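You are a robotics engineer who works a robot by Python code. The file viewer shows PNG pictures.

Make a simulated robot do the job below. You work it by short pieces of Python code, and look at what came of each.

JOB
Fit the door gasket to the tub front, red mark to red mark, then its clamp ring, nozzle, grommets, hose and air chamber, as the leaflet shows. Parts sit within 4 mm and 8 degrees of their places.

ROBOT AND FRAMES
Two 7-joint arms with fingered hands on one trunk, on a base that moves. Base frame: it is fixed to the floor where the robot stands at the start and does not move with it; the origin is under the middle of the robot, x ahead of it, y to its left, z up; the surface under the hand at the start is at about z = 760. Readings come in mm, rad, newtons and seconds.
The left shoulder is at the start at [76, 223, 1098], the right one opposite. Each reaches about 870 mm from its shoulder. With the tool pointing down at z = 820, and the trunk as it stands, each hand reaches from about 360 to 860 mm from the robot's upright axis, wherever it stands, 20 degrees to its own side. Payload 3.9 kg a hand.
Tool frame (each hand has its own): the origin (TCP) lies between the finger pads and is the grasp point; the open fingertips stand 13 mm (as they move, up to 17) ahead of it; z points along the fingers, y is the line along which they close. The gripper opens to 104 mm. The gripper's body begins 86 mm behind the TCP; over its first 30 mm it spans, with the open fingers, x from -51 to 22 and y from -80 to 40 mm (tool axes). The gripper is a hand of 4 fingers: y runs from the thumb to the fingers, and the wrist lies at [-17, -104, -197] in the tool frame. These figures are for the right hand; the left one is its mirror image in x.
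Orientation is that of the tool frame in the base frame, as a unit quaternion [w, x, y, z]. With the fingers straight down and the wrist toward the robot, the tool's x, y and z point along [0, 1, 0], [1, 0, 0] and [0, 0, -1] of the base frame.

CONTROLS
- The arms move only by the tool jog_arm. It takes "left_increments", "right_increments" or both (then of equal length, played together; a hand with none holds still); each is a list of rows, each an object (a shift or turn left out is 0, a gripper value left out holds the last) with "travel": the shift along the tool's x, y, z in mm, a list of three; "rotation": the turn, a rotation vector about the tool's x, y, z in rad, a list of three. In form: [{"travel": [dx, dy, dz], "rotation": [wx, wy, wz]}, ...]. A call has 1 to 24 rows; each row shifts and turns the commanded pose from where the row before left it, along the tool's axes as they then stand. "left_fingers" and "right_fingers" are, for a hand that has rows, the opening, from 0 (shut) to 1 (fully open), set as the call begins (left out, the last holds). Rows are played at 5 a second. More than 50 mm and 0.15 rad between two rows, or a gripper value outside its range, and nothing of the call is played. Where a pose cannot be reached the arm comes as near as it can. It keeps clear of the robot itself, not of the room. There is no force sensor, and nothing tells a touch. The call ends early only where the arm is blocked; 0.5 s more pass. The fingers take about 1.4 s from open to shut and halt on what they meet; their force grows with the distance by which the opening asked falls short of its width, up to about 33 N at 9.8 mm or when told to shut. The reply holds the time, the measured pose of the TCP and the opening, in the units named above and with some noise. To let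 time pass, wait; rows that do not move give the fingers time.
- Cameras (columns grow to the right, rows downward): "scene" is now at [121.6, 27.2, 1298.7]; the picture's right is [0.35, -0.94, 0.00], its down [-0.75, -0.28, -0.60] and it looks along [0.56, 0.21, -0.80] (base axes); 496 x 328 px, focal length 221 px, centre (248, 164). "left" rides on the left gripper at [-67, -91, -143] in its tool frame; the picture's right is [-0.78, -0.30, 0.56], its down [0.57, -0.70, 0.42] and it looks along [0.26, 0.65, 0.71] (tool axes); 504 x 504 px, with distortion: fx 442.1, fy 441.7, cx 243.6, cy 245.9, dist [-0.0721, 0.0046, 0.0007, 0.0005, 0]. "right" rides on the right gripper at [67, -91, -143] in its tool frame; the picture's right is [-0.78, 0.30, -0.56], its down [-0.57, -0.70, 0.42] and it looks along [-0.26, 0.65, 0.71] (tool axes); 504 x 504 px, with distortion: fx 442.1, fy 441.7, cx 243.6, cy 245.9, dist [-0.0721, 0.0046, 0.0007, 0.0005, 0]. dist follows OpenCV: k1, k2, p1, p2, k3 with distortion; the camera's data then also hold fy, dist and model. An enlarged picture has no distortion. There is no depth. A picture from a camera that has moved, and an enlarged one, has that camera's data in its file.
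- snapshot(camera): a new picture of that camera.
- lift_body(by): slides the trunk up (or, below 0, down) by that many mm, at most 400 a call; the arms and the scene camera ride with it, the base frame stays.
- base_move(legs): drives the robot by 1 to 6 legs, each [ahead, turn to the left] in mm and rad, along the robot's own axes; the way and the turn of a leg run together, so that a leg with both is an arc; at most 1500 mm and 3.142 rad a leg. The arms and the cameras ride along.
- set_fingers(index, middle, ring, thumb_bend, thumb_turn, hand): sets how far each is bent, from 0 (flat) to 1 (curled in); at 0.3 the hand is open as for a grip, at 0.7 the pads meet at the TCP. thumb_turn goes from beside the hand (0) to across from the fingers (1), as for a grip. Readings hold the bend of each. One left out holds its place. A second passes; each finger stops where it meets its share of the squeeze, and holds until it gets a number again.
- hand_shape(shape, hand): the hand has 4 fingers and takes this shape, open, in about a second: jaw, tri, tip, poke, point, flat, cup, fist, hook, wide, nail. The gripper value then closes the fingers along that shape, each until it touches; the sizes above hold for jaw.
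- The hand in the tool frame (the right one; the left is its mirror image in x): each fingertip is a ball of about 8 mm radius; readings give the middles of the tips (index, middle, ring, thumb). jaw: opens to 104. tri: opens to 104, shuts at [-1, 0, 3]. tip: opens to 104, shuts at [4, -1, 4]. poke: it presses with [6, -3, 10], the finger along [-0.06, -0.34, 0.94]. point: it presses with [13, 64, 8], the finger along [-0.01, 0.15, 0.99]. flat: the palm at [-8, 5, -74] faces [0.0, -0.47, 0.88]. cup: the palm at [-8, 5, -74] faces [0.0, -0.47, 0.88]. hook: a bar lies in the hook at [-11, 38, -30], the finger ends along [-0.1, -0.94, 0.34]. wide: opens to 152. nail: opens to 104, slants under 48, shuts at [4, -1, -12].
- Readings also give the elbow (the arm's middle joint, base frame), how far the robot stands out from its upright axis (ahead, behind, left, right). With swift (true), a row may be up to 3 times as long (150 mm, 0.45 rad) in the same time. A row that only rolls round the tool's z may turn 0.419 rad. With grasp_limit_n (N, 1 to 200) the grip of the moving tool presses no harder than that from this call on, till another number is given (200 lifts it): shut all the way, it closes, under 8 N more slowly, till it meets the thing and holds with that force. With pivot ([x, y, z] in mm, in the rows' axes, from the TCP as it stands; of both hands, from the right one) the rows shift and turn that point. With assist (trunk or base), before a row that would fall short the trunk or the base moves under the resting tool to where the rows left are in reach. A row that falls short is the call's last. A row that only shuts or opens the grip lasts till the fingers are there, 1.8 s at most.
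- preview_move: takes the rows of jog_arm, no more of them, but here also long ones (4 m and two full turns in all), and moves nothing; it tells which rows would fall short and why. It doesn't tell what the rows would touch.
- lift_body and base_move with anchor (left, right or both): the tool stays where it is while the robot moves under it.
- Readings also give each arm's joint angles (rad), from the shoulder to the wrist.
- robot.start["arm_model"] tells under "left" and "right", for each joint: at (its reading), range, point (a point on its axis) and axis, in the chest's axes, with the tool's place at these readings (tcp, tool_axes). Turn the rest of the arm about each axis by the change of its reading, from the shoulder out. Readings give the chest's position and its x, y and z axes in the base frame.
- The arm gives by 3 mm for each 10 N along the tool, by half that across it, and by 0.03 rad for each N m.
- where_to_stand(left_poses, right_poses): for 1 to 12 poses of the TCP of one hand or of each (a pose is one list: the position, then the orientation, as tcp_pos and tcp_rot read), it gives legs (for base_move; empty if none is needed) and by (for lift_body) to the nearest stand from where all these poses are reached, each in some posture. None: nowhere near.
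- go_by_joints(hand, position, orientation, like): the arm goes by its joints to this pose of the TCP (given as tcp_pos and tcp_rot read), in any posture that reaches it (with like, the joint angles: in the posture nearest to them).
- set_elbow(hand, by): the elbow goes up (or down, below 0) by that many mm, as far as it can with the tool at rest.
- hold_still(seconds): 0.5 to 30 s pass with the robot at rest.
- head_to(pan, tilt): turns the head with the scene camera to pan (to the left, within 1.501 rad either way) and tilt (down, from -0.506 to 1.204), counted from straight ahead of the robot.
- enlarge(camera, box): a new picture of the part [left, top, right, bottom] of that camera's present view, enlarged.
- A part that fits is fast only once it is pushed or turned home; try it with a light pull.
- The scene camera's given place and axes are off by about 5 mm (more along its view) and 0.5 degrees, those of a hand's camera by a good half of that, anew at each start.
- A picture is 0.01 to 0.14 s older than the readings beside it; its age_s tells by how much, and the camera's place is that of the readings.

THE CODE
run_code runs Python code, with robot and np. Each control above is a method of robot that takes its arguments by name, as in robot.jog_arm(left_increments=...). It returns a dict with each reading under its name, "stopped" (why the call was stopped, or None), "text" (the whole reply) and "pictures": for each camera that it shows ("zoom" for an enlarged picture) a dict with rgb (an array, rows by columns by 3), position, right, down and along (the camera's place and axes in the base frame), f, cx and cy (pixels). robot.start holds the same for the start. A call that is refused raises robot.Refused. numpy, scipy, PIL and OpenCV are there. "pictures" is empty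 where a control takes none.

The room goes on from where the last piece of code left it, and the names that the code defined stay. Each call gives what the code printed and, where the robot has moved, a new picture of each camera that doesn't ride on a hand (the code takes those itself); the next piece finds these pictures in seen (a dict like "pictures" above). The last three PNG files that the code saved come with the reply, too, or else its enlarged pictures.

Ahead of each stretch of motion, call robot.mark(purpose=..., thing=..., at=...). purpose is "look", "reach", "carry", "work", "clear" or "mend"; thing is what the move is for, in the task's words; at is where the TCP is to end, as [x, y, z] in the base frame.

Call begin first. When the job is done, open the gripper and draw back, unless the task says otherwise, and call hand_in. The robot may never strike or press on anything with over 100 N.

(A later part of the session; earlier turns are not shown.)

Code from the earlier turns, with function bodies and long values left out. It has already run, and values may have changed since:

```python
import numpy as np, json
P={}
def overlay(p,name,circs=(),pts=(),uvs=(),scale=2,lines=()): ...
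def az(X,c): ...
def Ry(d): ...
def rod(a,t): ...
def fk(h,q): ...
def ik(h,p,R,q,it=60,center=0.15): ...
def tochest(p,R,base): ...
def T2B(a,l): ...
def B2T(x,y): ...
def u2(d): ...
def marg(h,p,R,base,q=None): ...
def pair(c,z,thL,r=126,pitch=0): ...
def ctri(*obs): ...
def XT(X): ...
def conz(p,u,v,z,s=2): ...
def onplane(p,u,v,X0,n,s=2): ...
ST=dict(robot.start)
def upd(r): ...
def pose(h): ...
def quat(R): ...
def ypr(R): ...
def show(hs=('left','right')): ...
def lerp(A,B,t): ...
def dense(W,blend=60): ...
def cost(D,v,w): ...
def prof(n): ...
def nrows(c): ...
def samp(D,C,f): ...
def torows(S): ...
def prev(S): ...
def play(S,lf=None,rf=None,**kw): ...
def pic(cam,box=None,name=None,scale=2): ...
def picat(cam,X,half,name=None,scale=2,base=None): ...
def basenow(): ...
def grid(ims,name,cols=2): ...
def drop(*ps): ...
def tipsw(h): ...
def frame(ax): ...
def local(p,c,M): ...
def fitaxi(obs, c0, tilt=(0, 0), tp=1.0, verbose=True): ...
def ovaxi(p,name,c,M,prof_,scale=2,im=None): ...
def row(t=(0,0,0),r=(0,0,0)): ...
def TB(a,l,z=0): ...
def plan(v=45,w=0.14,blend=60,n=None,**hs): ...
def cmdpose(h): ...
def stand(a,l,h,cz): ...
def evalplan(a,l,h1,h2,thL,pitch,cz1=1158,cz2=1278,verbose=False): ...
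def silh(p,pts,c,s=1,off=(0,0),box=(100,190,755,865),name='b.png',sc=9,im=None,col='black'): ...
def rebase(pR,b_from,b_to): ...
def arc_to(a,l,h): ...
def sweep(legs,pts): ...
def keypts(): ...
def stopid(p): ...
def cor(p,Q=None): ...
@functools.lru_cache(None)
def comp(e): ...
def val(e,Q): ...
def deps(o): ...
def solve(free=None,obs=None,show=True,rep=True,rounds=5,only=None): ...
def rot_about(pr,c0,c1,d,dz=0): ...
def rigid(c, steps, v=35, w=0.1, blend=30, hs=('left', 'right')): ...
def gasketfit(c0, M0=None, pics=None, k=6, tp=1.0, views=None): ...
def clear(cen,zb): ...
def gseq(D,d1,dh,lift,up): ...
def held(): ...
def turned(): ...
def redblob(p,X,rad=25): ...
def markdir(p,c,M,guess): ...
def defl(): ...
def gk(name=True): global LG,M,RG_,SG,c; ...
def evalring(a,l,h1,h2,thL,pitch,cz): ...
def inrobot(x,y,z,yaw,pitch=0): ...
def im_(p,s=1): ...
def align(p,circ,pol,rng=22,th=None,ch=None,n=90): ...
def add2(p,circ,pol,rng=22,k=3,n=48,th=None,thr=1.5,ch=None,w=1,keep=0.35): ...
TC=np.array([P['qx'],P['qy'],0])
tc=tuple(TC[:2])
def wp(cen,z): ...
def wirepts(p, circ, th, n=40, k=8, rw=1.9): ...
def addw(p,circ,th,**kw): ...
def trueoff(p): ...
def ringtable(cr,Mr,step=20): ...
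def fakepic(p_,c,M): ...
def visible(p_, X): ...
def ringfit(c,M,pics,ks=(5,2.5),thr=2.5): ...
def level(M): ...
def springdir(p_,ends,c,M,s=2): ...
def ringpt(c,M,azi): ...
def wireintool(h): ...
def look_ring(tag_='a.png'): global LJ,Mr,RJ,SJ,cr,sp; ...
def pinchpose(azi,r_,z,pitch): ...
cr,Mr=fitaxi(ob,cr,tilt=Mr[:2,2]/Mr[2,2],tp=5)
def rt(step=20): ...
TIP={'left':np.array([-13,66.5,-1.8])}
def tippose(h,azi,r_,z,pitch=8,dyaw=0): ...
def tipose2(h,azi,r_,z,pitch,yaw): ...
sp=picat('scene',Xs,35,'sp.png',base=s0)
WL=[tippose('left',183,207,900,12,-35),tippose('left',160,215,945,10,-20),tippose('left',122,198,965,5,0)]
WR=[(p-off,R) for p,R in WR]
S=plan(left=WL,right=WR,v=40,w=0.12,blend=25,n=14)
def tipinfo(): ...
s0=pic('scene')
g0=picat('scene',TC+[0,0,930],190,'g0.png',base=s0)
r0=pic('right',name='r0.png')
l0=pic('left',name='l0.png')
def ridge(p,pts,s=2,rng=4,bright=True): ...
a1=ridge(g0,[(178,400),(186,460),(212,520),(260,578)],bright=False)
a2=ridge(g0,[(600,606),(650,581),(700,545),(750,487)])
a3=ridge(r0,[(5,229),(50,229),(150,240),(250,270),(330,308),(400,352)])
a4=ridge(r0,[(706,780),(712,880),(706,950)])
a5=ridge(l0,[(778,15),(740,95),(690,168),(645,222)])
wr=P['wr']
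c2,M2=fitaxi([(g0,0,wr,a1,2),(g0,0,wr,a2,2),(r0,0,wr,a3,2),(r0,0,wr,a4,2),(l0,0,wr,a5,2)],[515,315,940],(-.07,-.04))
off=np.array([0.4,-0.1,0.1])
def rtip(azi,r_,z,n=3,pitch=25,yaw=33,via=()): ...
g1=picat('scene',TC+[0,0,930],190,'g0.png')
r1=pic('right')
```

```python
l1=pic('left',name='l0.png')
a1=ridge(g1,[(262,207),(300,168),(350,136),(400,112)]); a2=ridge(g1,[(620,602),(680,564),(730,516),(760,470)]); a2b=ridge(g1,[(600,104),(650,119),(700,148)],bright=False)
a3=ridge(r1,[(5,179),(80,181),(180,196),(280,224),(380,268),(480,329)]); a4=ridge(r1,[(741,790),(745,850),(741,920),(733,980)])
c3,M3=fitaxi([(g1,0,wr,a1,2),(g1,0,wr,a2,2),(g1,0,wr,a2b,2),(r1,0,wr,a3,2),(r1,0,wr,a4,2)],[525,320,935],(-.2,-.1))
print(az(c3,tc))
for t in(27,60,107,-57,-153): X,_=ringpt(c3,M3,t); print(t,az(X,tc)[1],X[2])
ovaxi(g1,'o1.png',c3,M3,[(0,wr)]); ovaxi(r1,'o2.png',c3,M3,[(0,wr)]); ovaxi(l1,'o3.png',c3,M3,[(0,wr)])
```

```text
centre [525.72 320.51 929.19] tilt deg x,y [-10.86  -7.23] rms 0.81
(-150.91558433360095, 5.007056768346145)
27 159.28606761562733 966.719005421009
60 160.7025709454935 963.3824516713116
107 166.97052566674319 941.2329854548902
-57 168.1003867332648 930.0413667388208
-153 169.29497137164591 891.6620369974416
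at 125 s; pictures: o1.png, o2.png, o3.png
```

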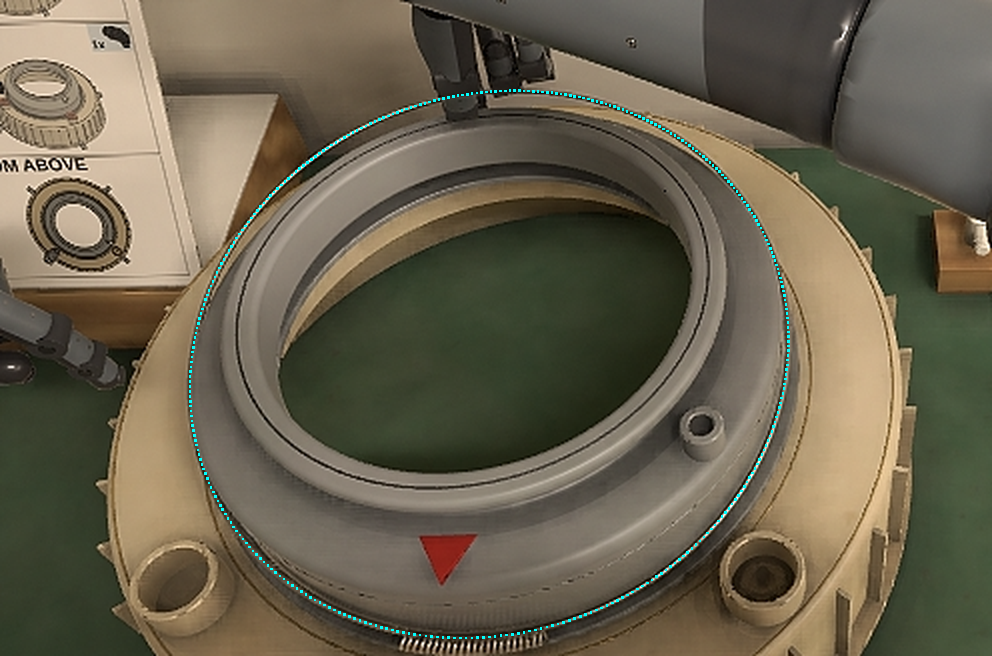

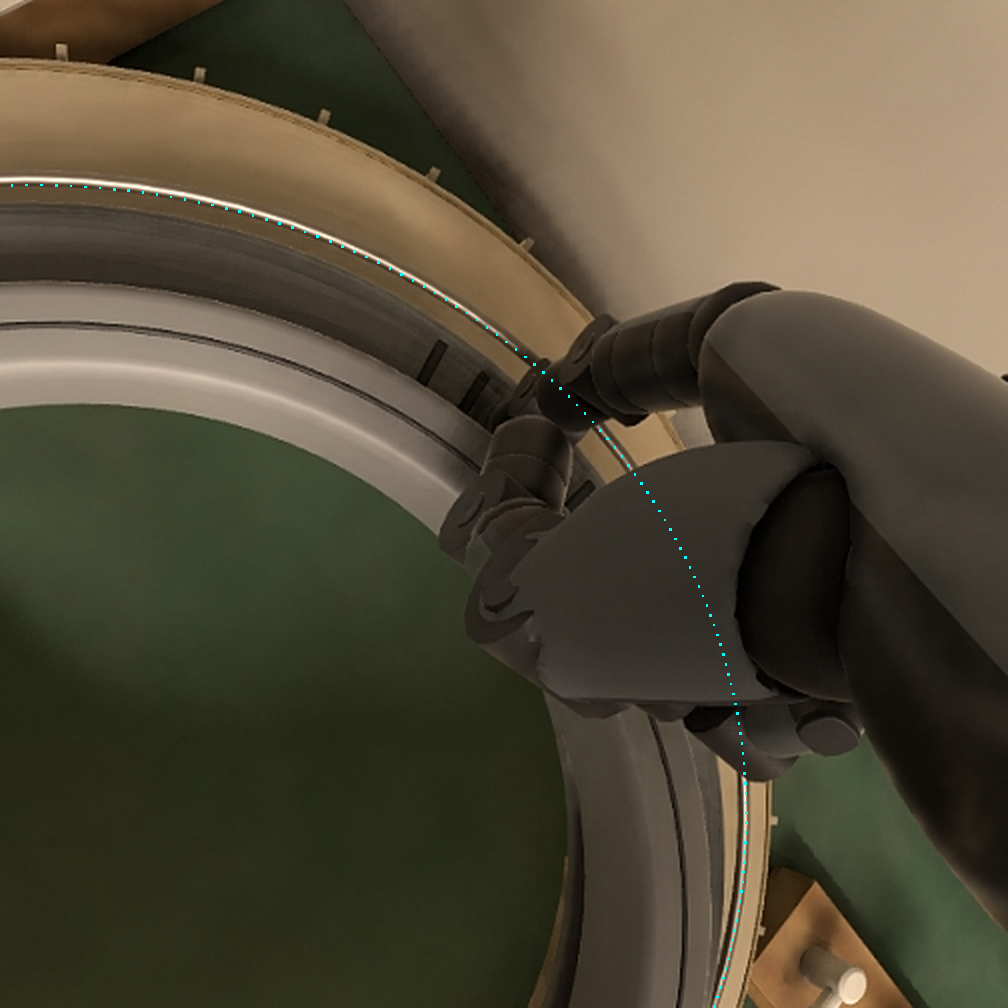

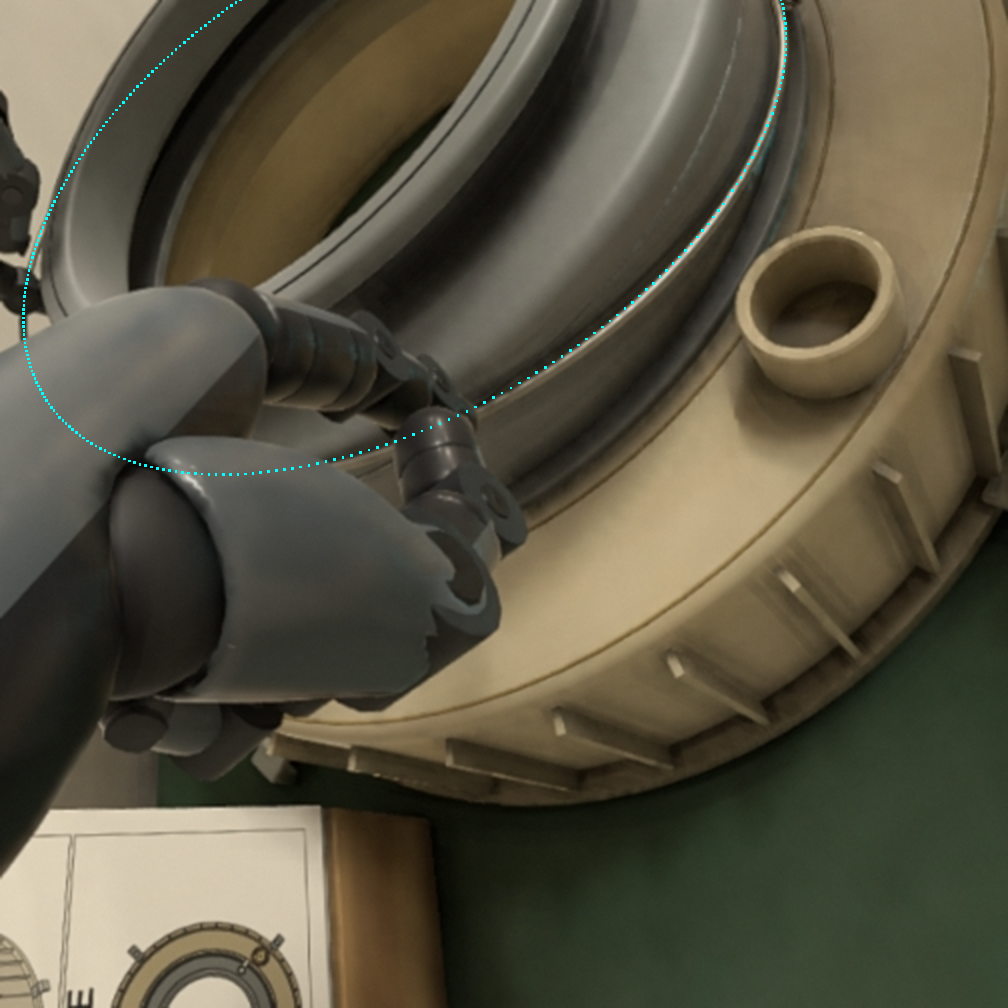

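```python
THL,THR=113,-47
def presspose(h,r_,z):
    return tipose2(h,THL if h=='left' else THR,r_,z,3,-62 if h=='left' else 125)
for h in('left','right'):
    for z in(962,895): print(h,z,marg(h,*presspose(h,173,z),basenow())[:2])
WR=[tipose2('right',27.5,147,1000,25,33),tipose2('right',-15,175,1005,12,85),presspose('right',174,985),presspose('right',173,962)]
print([round(marg('right',p,R,basenow())[0],2) for p,R in WR])
WL=[tippose('left',118,186,970,4,0),presspose('left',173,962)]
S=plan(left=WL,right=WR,v=42,w=0.14,blend=25)
r=prev(S)
for s in S['right'][:7]: X=s[0]+s[1]@TIP['right']; print(np.round(az(X,tc),1),round(X[2],1))
```

```text
left 962 (0.5780359855268407, array([ 0.63,  1.06, -0.55,  1.45,  1.76, -1.43, -1.26]))
left 895 (0.6452955588838718, array([ 0.6 ,  0.96, -0.59,  1.33,  1.7 , -1.36, -1.36]))
right 962 (0.6531907735481299, array([ 0.93,  0.76, -0.82,  1.35,  1.68, -1.35, -1.12]))
right 895 (0.7202282666837971, array([ 0.88,  0.67, -0.85,  1.22,  1.63, -1.29, -1.23]))
[0.52, 0.76, 0.63, 0.65]
16 rows: every row is in reach
left fingertips at the last pose, as now bent (base frame): [[462.0, 482.0, 962.0], [452.0, 552.0, 1022.0], [468.0, 564.0, 1027.0], [443.0, 508.0, 991.0]]
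right fingertips at the last pose, as now bent (base frame): [[647.0, 197.0, 963.0], [705.0, 156.0, 1022.0], [722.0, 164.0, 1027.0], [661.0, 168.0, 990.0]]
[ 27.4 147.4] 955.6
[ 27.4 147.3] 963.5
[ 27.1 147.1] 987.2
[ 21.4 147.9] 1000.7
[ 15.5 149.4] 1001.5
[  9.5 151.7] 1002.3
[  3.4 155.1] 1003.1
at 125 s; pictures: scene
```

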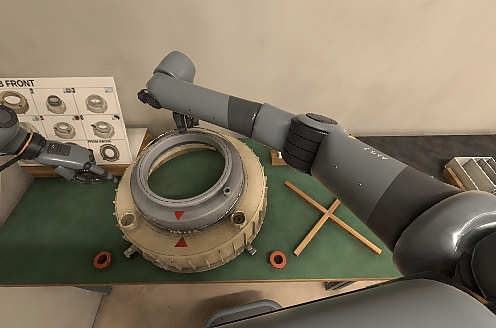

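```python
robot.mark(purpose='reach',thing='clamp ring',at=[float(x) for x in WR[-1][0]])
play(S); tipinfo()
g2=picat('scene',TC+[0,0,930],200); r2=pic('right'); l2=pic('left')
ovaxi(g2,'o1.png',c3,M3,[(0,wr)]); ovaxi(r2,'o2.png',c3,M3,[(0,wr)]); ovaxi(l2,'o3.png',c3,M3,[(0,wr)])
```

```text
left at [444.5 545.1 965.2] miss [-0.17  1.69 -0.07] rot miss deg [0.41 0.06 0.12] w 0.0 q [0.639, 1.066, -0.562, 1.45, 1.763, -1.415, -1.26]
right at [693.  152.4 968.9] miss [-0.93 -0.34  3.05] rot miss deg [ 0.26 -0.07 -0.41] w 0.2 q [0.864, 0.696, -0.695, 1.353, 1.578, -1.424, -1.112]
left index [-13.   62.5   0. ] az,r [112.8 174.6] z 961.5 meas-cmd [-0.14  1.3  -0.25]
right index [12.6 62.8 -0.2] az,r [-47.1 171.9] z 966.0 meas-cmd [-0.74  0.02  3.05]
at 128 s; pictures: scene, o1.png, o2.png, o3.png
```

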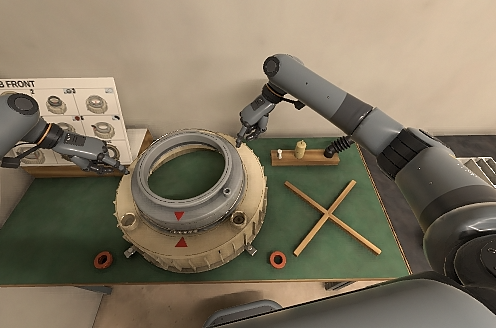

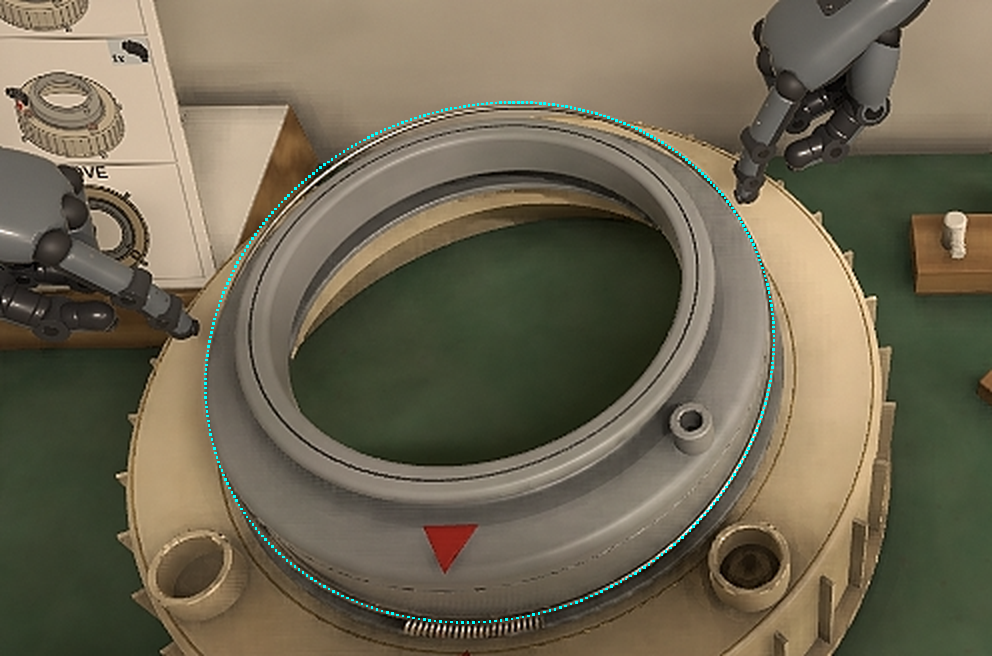

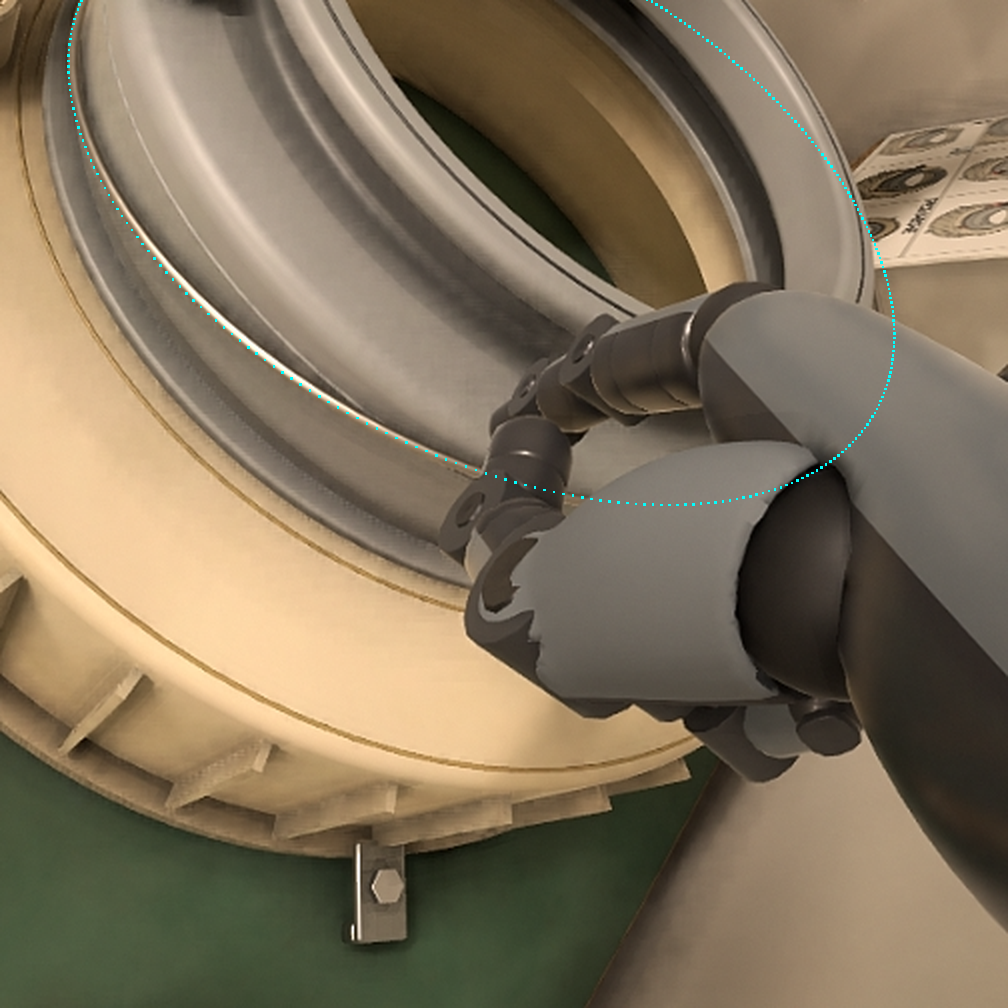

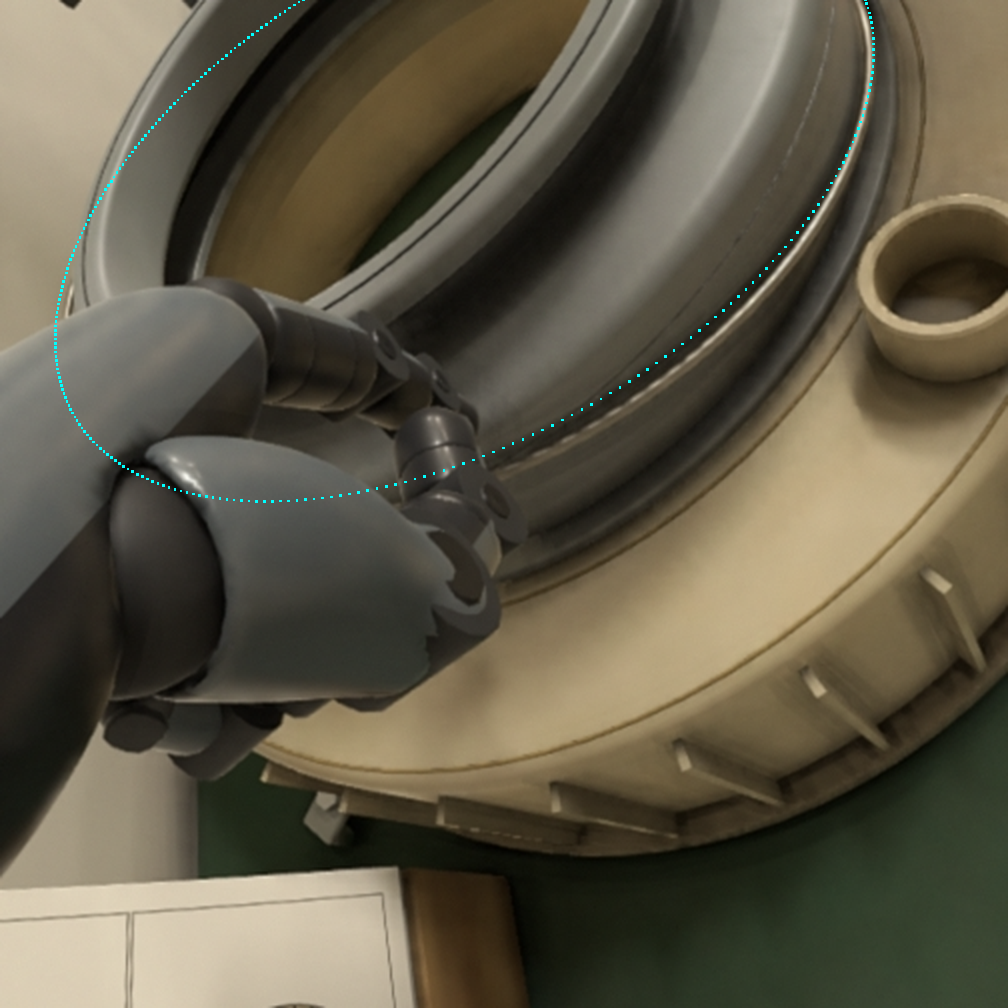

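```python
a1=ridge(g2,[(275,216),(310,181),(350,152),(400,126)]); a2=ridge(g2,[(600,601),(660,568),(720,508),(755,445)])
a3=ridge(r2,[(95,160),(150,245),(220,322),(300,382),(370,422)]); a5=ridge(l2,[(866,30),(858,140),(815,225),(760,295),(690,360),(600,422)])
c4,M4=fitaxi([(g2,0,wr,a1,2),(g2,0,wr,a2,2),(r2,0,wr,a3,2),(l2,0,wr,a5,2)],c3,(-.19,-.1))
print(az(c4,tc))
for t in(27,60,113,-47,-153): X,_=ringpt(c4,M4,t); print(t,az(X,tc)[1],X[2])
s0=pic('scene'); sp=picat('scene',ringpt(c4,M4,-163)[0],40,'sp.png',base=s0)
fl=picat('scene',tipsw('left')[0],45,'fl.png',base=s0); fr=picat('scene',tipsw('right')[0],45,'fr.png',base=s0)
for p_,n_,h in((fl,'fl.png','left'),(fr,'fr.png','right')): overlay(p_,n_,pts=[tipsw(h)[0]],circs=[(TC[0],TC[1],935,165.4)])
```

```text
centre [526.95 320.03 926.36] tilt deg x,y [-11.33  -5.23] rms 2.63
(-137.06500341185958, 4.287455634553294)
27 160.4595690879072 962.5733171063403
60 161.74041202054093 956.2852189221176
113 167.00550814566583 928.2130361015493
-47 167.9889330289492 938.9822454722535
-153 168.69895494286456 890.128456886454
at 128 s; pictures: sp.png, fl.png, fr.png
```

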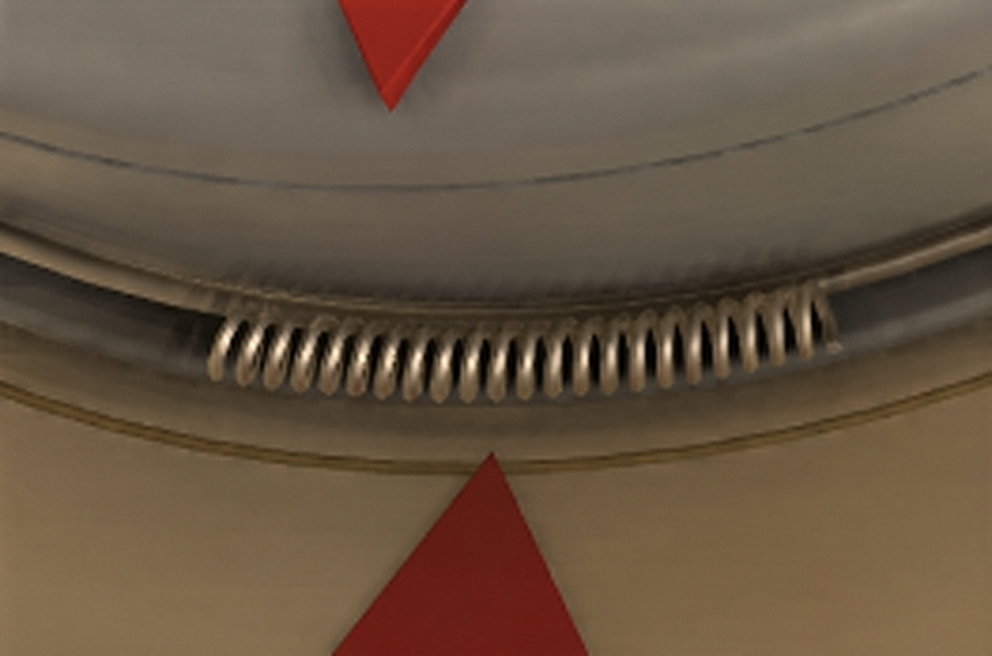

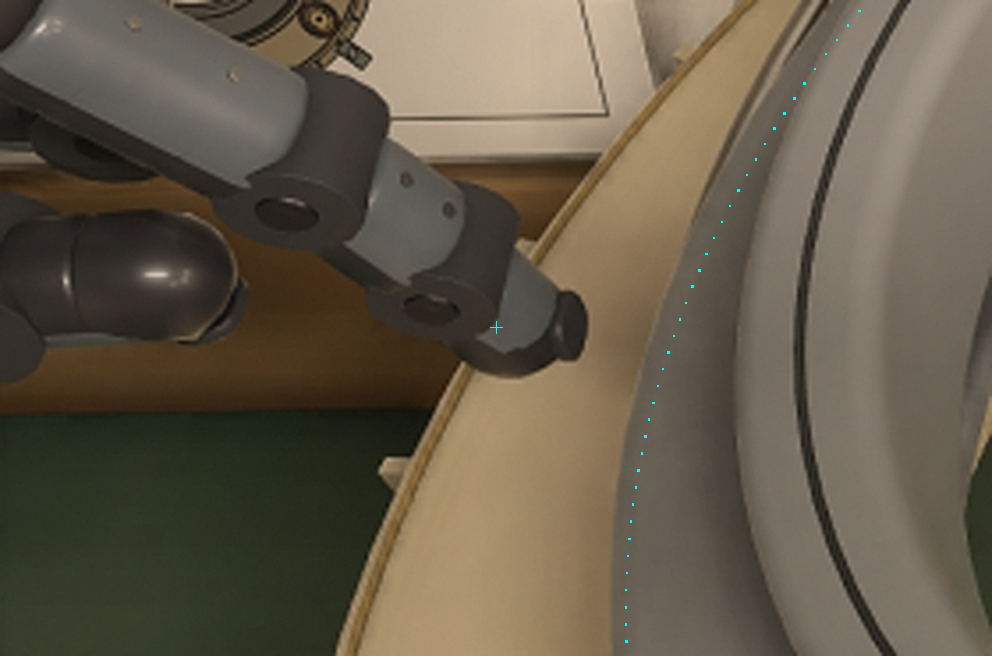

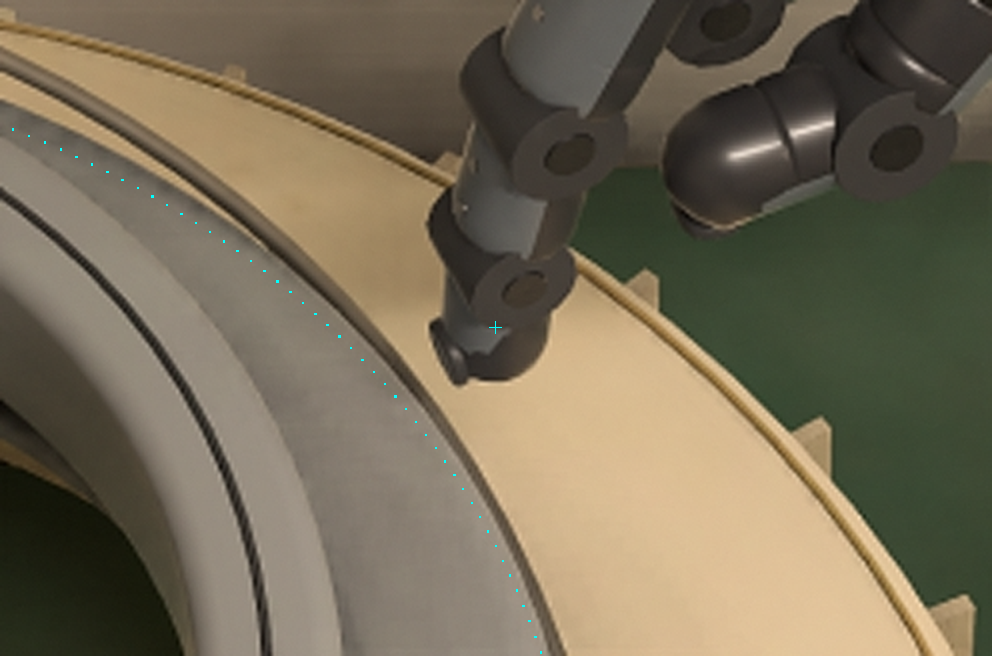

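```python
def press2(z,n,rl=173,rr=174,zr=None):
    S=plan(left=[presspose('left',rl,z)],right=[presspose('right',rr,z if zr is None else zr)],n=n); play(S); tipinfo()
robot.mark(purpose='work',thing='clamp ring: push it down to the foot of the gasket',at=[float(x) for x in presspose('right',174,897)[0]])
press2(922,7)
g2=picat('scene',TC+[0,0,930],200,'g2.png'); r2=pic('right',name='r2.png'); l2=pic('left',name='l2.png')
```

```text
left at [444.3 543.9 936. ] miss [-0.37  0.49 10.73] rot miss deg [-1.45 -0.99  0.01] w 0.0 q [0.627, 1.005, -0.569, 1.354, 1.759, -1.396, -1.342]
right at [694.5 151.1 936.2] miss [-0.11 -0.91 10.35] rot miss deg [ 1.98  0.97 -0.08] w 0.2 q [0.841, 0.653, -0.695, 1.257, 1.581, -1.389, -1.206]
left index [-13.   62.5   0. ] az,r [113.  173.5] z 934.6 meas-cmd [-0.41  0.41 10.59]
right index [13.2 64.9 -1. ] az,r [-47.3 171.7] z 936.2 meas-cmd [-0.35 -1.23 10.17]
at 130 s; pictures: scene, g2.png, r2.png, l2.png
```

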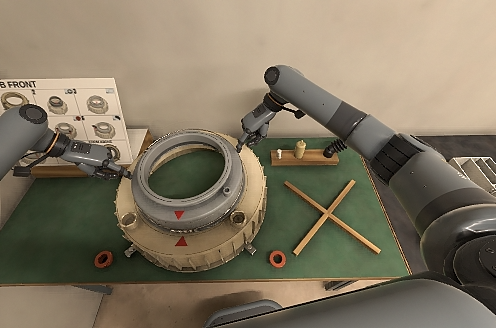

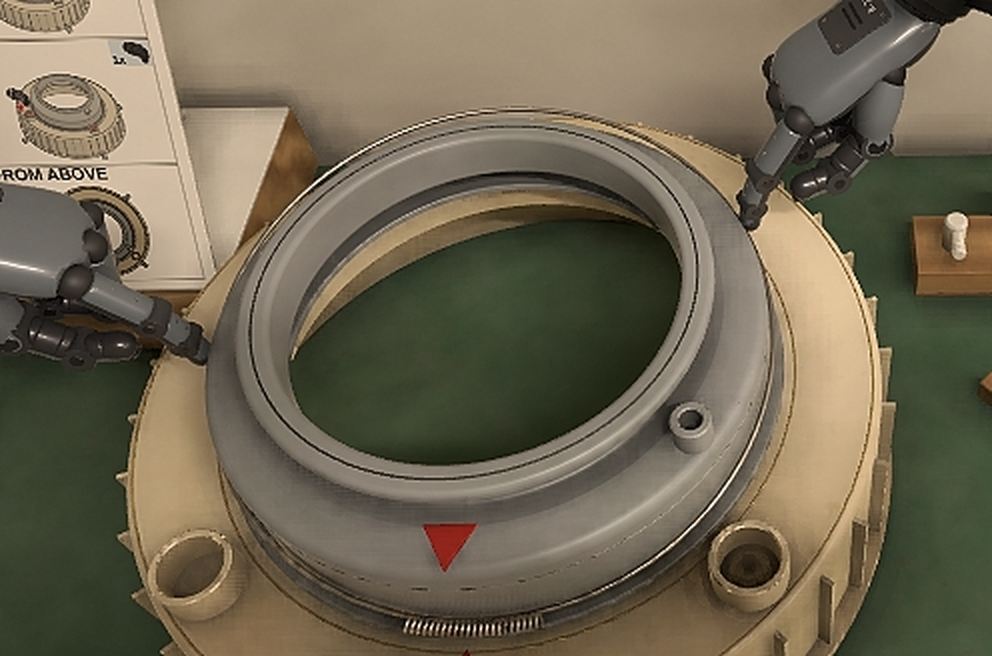

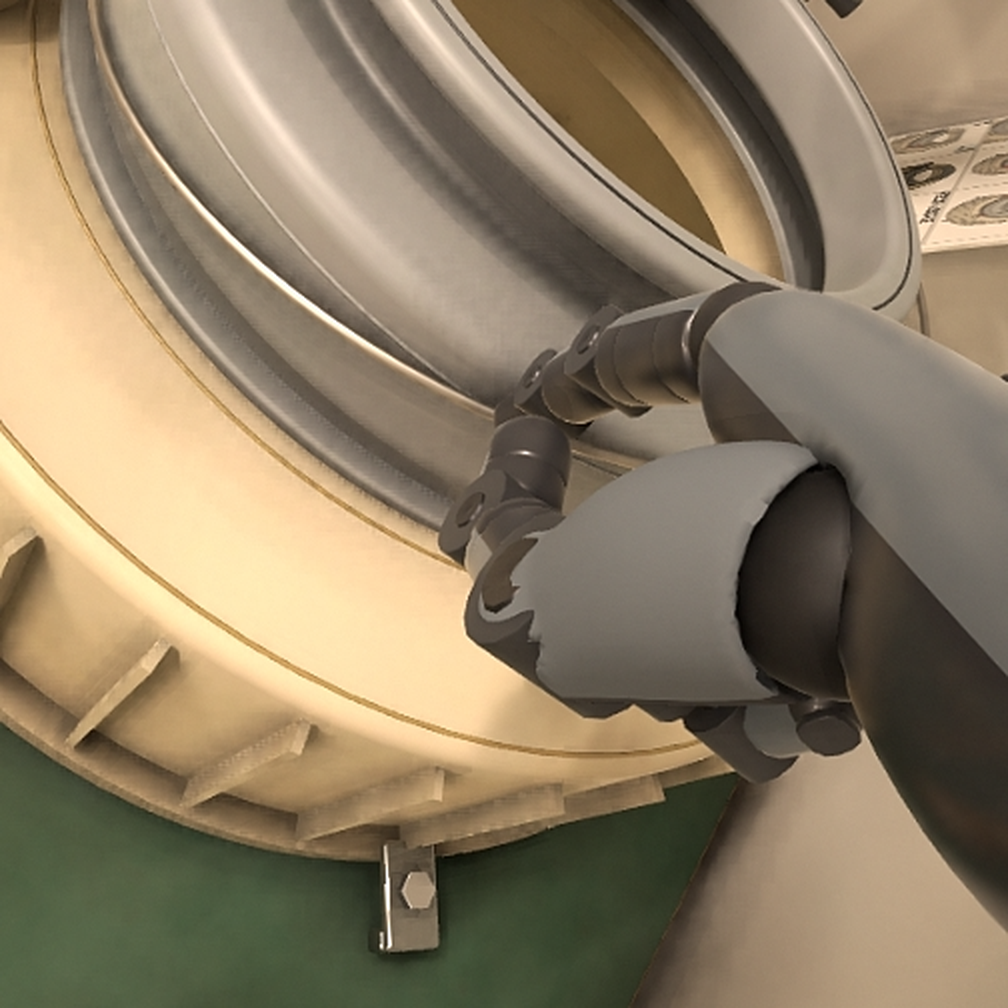

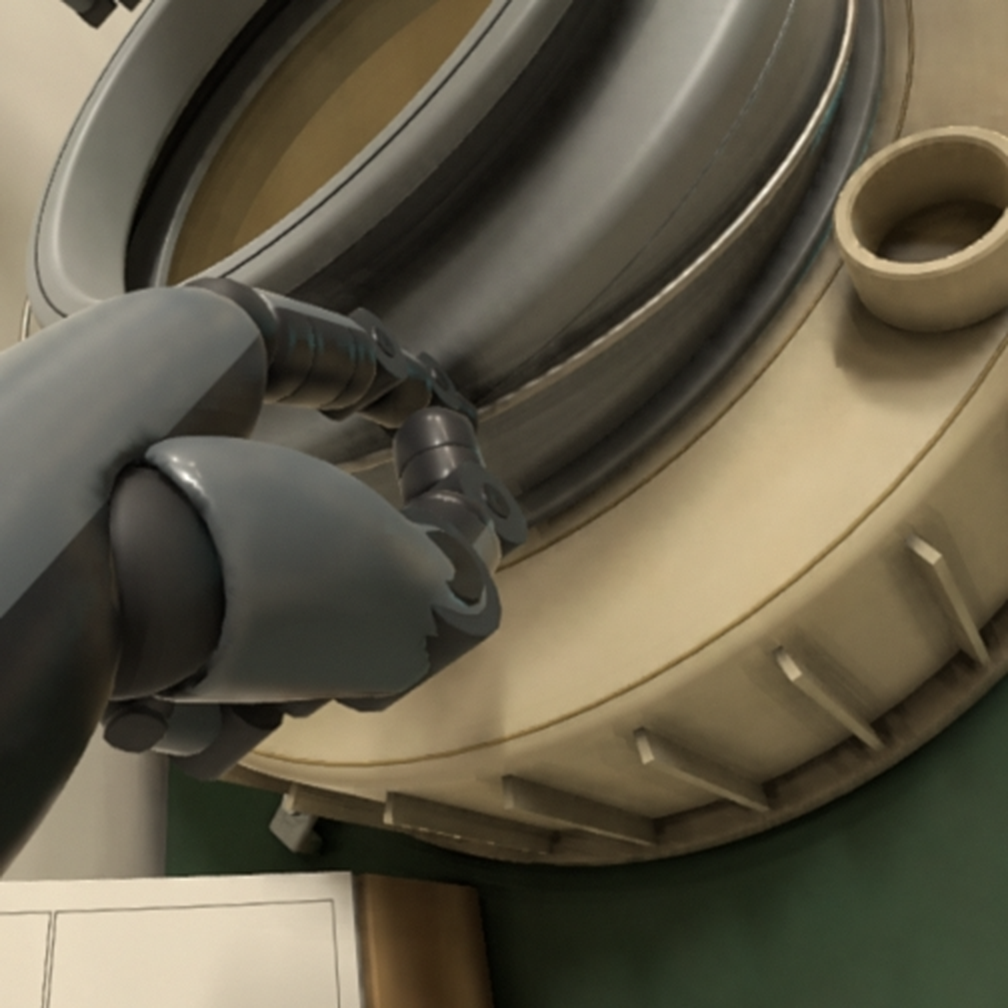

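```python
s0=pic('scene')
fl=picat('scene',tipsw('left')[0],35,base=s0); fr=picat('scene',tipsw('right')[0],35,'fr.png',base=s0)
zr=picat('right',tipsw('right')[0],30,'zr.png',base=r2); zl=picat('left',tipsw('left')[0],30,'zl.png',base=l2)
a1=ridge(g2,[(275,216),(310,181),(350,152),(400,128)]); a2=ridge(g2,[(600,601),(660,570),(720,512),(750,462)])
a3=ridge(r2,[(105,70),(150,150),(210,220),(300,298),(400,362)]); a5=ridge(l2,[(848,30),(812,125),(765,195),(690,272),(600,341),(520,393)])
c5,M5=fitaxi([(g2,0,wr,a1,2),(g2,0,wr,a2,2),(r2,0,wr,a3,2),(l2,0,wr,a5,2)],c3,(-.19,-.1))
print(az(c5,tc))
for t in(27,60,113,-47,-153): X,_=ringpt(c5,M5,t); print(t,az(X,tc)[1],X[2])
```

```text
centre [524.82 318.28 925.26] tilt deg x,y [-11.68  -6.51] rms 2.39
(-138.44035012352052, 7.03845442833519)
27 157.18870996707753 963.9937565699651
60 158.4321838678096 958.9317278951547
113 166.06100368566806 930.8896290835736
-47 167.8161712105228 936.5524252233662
-153 170.81991192928382 886.5533586789688
at 130 s; pictures: fr.png, zr.png, zl.png
```

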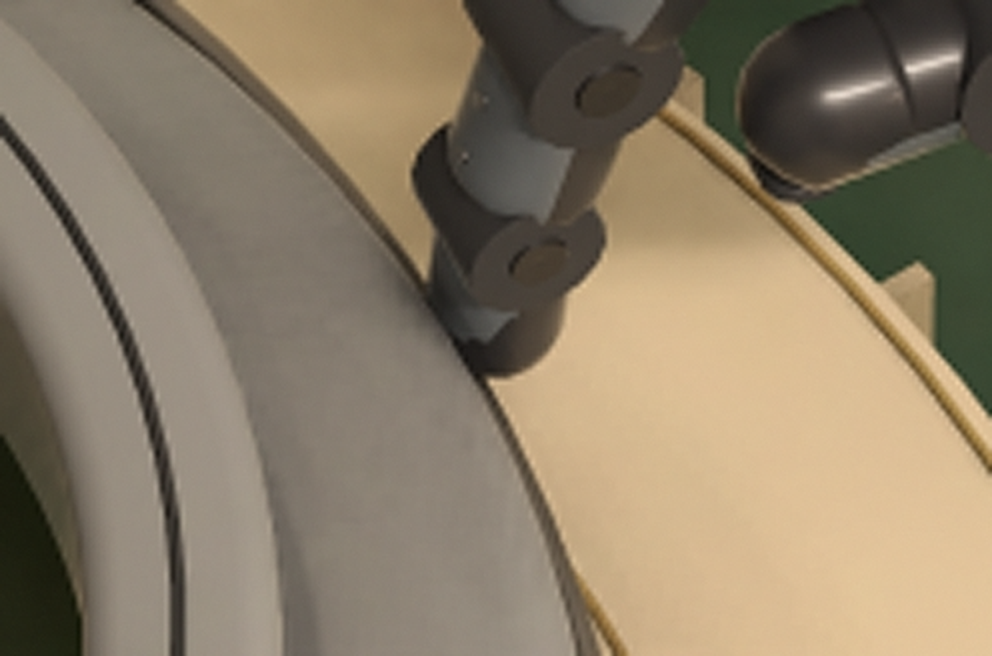

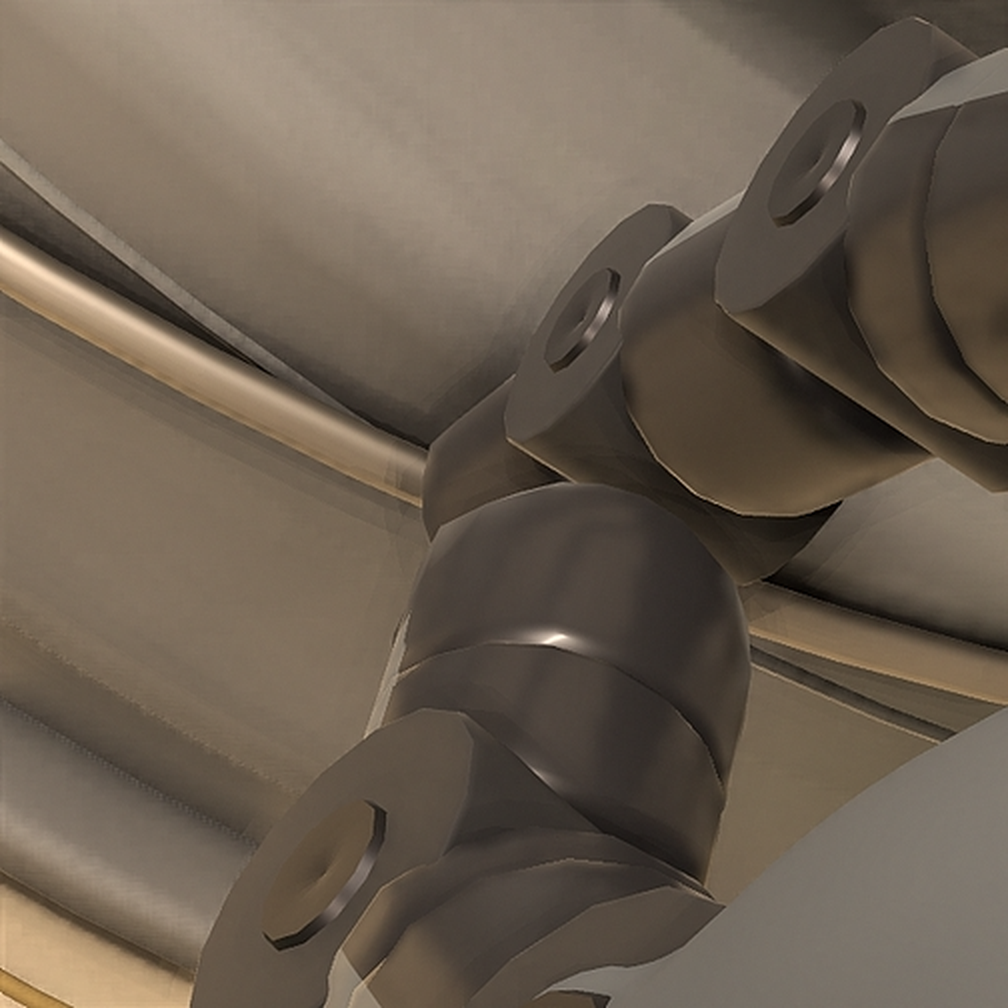

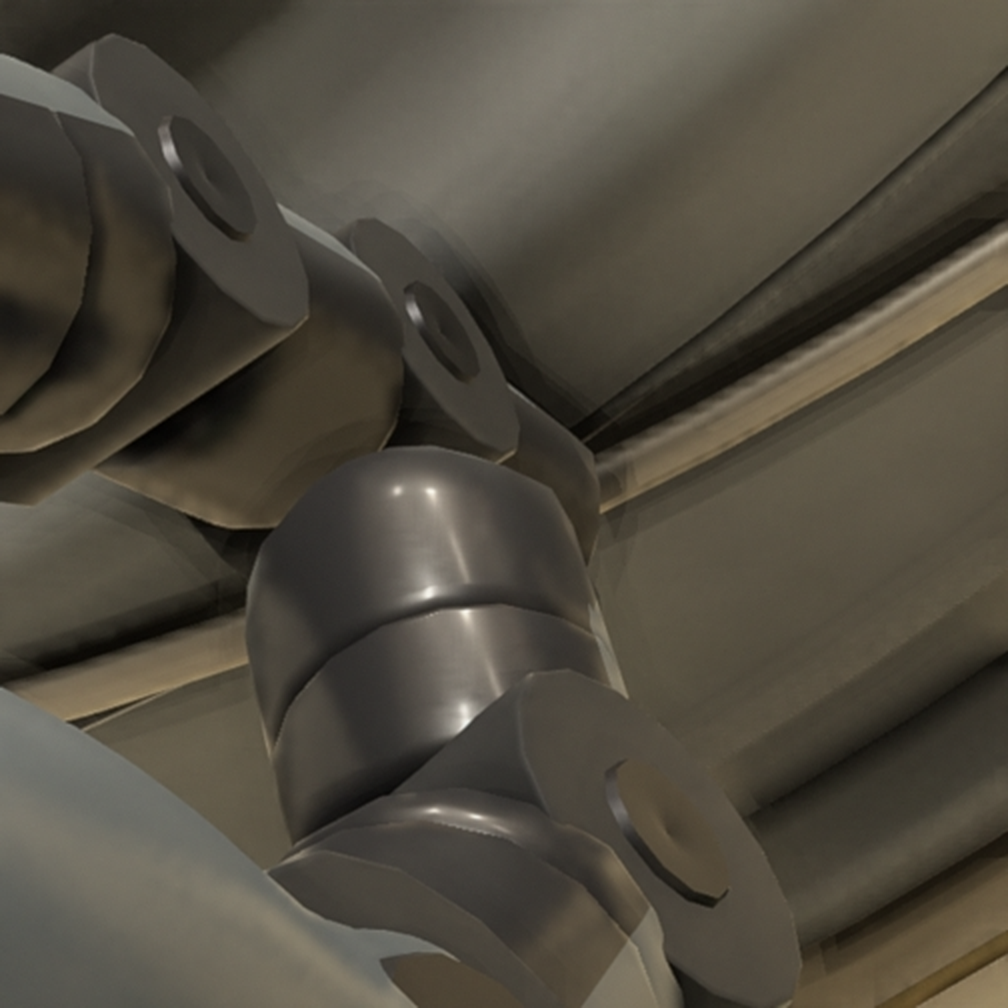

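```python
def bp(r_,z,th=12,yaw=92,pitch=8): return tipose2('right',th,r_,z,pitch,yaw)
for a in [(160.5,978),(174,932)]:
    for th,yaw in[(10,90),(12,92),(15,92),(18,92)]: print(a,th,yaw,np.round(marg('right',*bp(*a,th,yaw),basenow())[0],2),end=' | ')
    print()
WR=[presspose('right',174.5,968),tipose2('right',-18,172,990,6,108),bp(160.5,988),bp(160.5,977)]
WL=[presspose('left',175,962)]
S=plan(left=WL,right=WR,v=36,w=0.14,blend=22)
r=prev(S)
for h in S:
  for s in S[h][:5]: X=s[0]+s[1]@TIP[h]; print(h,np.round(az(X,tc),1),round(X[2],1))
```

```text
(160.5, 978) 10 90 0.68 | (160.5, 978) 12 92 0.62 | (160.5, 978) 15 92 0.59 | (160.5, 978) 18 92 0.56 | 
(174, 932) 10 90 0.48 | (174, 932) 12 92 0.4 | (174, 932) 15 92 0.34 | (174, 932) 18 92 0.29 | 
9 rows: every row is in reach
left fingertips at the last pose, as now bent (base frame): [[462.0, 484.0, 962.0], [451.0, 554.0, 1021.0], [467.0, 565.0, 1027.0], [442.0, 509.0, 990.0]]
right fingertips at the last pose, as now bent (base frame): [[686.0, 359.0, 978.0], [713.0, 297.0, 1043.0], [732.0, 295.0, 1048.0], [682.0, 328.0, 1008.0]]
left [113.  173.1] 922.2
left [113.  173.1] 923.4
left [113.  173.3] 927.0
left [113.  173.6] 933.0
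left [113.  173.9] 939.1
right [-46.9 173.9] 922.2
right [-46.9 174. ] 928.4
right [-46.9 174.2] 947.2
right [-40.9 169.8] 972.2
right [-29.  167.1] 981.6
at 130 s; pictures: scene
```

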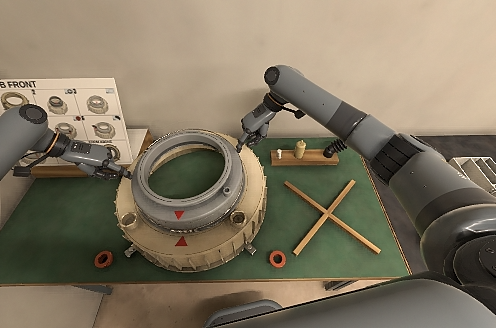

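```python
def bp(r_,z,th=16,yaw=94,pitch=8): return tipose2('right',th,r_,z,pitch,yaw)
WR=[presspose('right',174.5,968),tipose2('right',-16,172,990,6,108),bp(160.5,990),bp(160,978)]
S=plan(right=WR,v=36,w=0.14,blend=22)
zs=[ (s[0]+s[1]@TIP['right'])[2] for s in S['right']]
zl=np.maximum.accumulate(np.minimum(zs,962)); zl[3]=min(zl[3],958)
S['left']=[cmdpose('left')]+[presspose('left',173+2*(z-922)/40,z) for z in zl[1:]]
print(np.round(zl,1))
robot.mark(purpose='mend',thing='clamp ring: rock it level from its high side',at=[float(x) for x in WR[-1][0]])
play(S); tipinfo()
g2=picat('scene',TC+[0,0,930],200); r2=pic('right'); l2=pic('left')
ovaxi(g2,'o1.png',c5,M5,[(0,wr)]); ovaxi(r2,'o2.png',c5,M5,[(0,wr)]); ovaxi(l2,'o3.png',c5,M5,[(0,wr)])
```

```text
[922.2 928.7 948.4 958.  962.  962.  962.  962.  962.  962. ]
right at [700.1 305.8 987.1] miss [-0.55 -0.76 -0.15] rot miss deg [-0.03  0.04 -0.1 ] w 96.0 q [1.127, 0.361, -0.85, 1.028, 1.26, -1.192, -0.468]
left at [443.8 546.9 965.3] miss [-0.09  1.65  0.03] rot miss deg [-0.03 -0.05  0.13] w 95.8 q [0.648, 1.075, -0.572, 1.44, 1.784, -1.414, -1.271]
left index [-13.1  61.5  -0.7] az,r [112.8 177.5] z 962.8 meas-cmd [-0.2   1.6   0.18]
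right index [12.5 62.5 -1.2] az,r [ 16.  159.5] z 979.6 meas-cmd [-0.08 -0.72  0.36]
at 133 s; pictures: scene, o1.png, o2.png, o3.png
```

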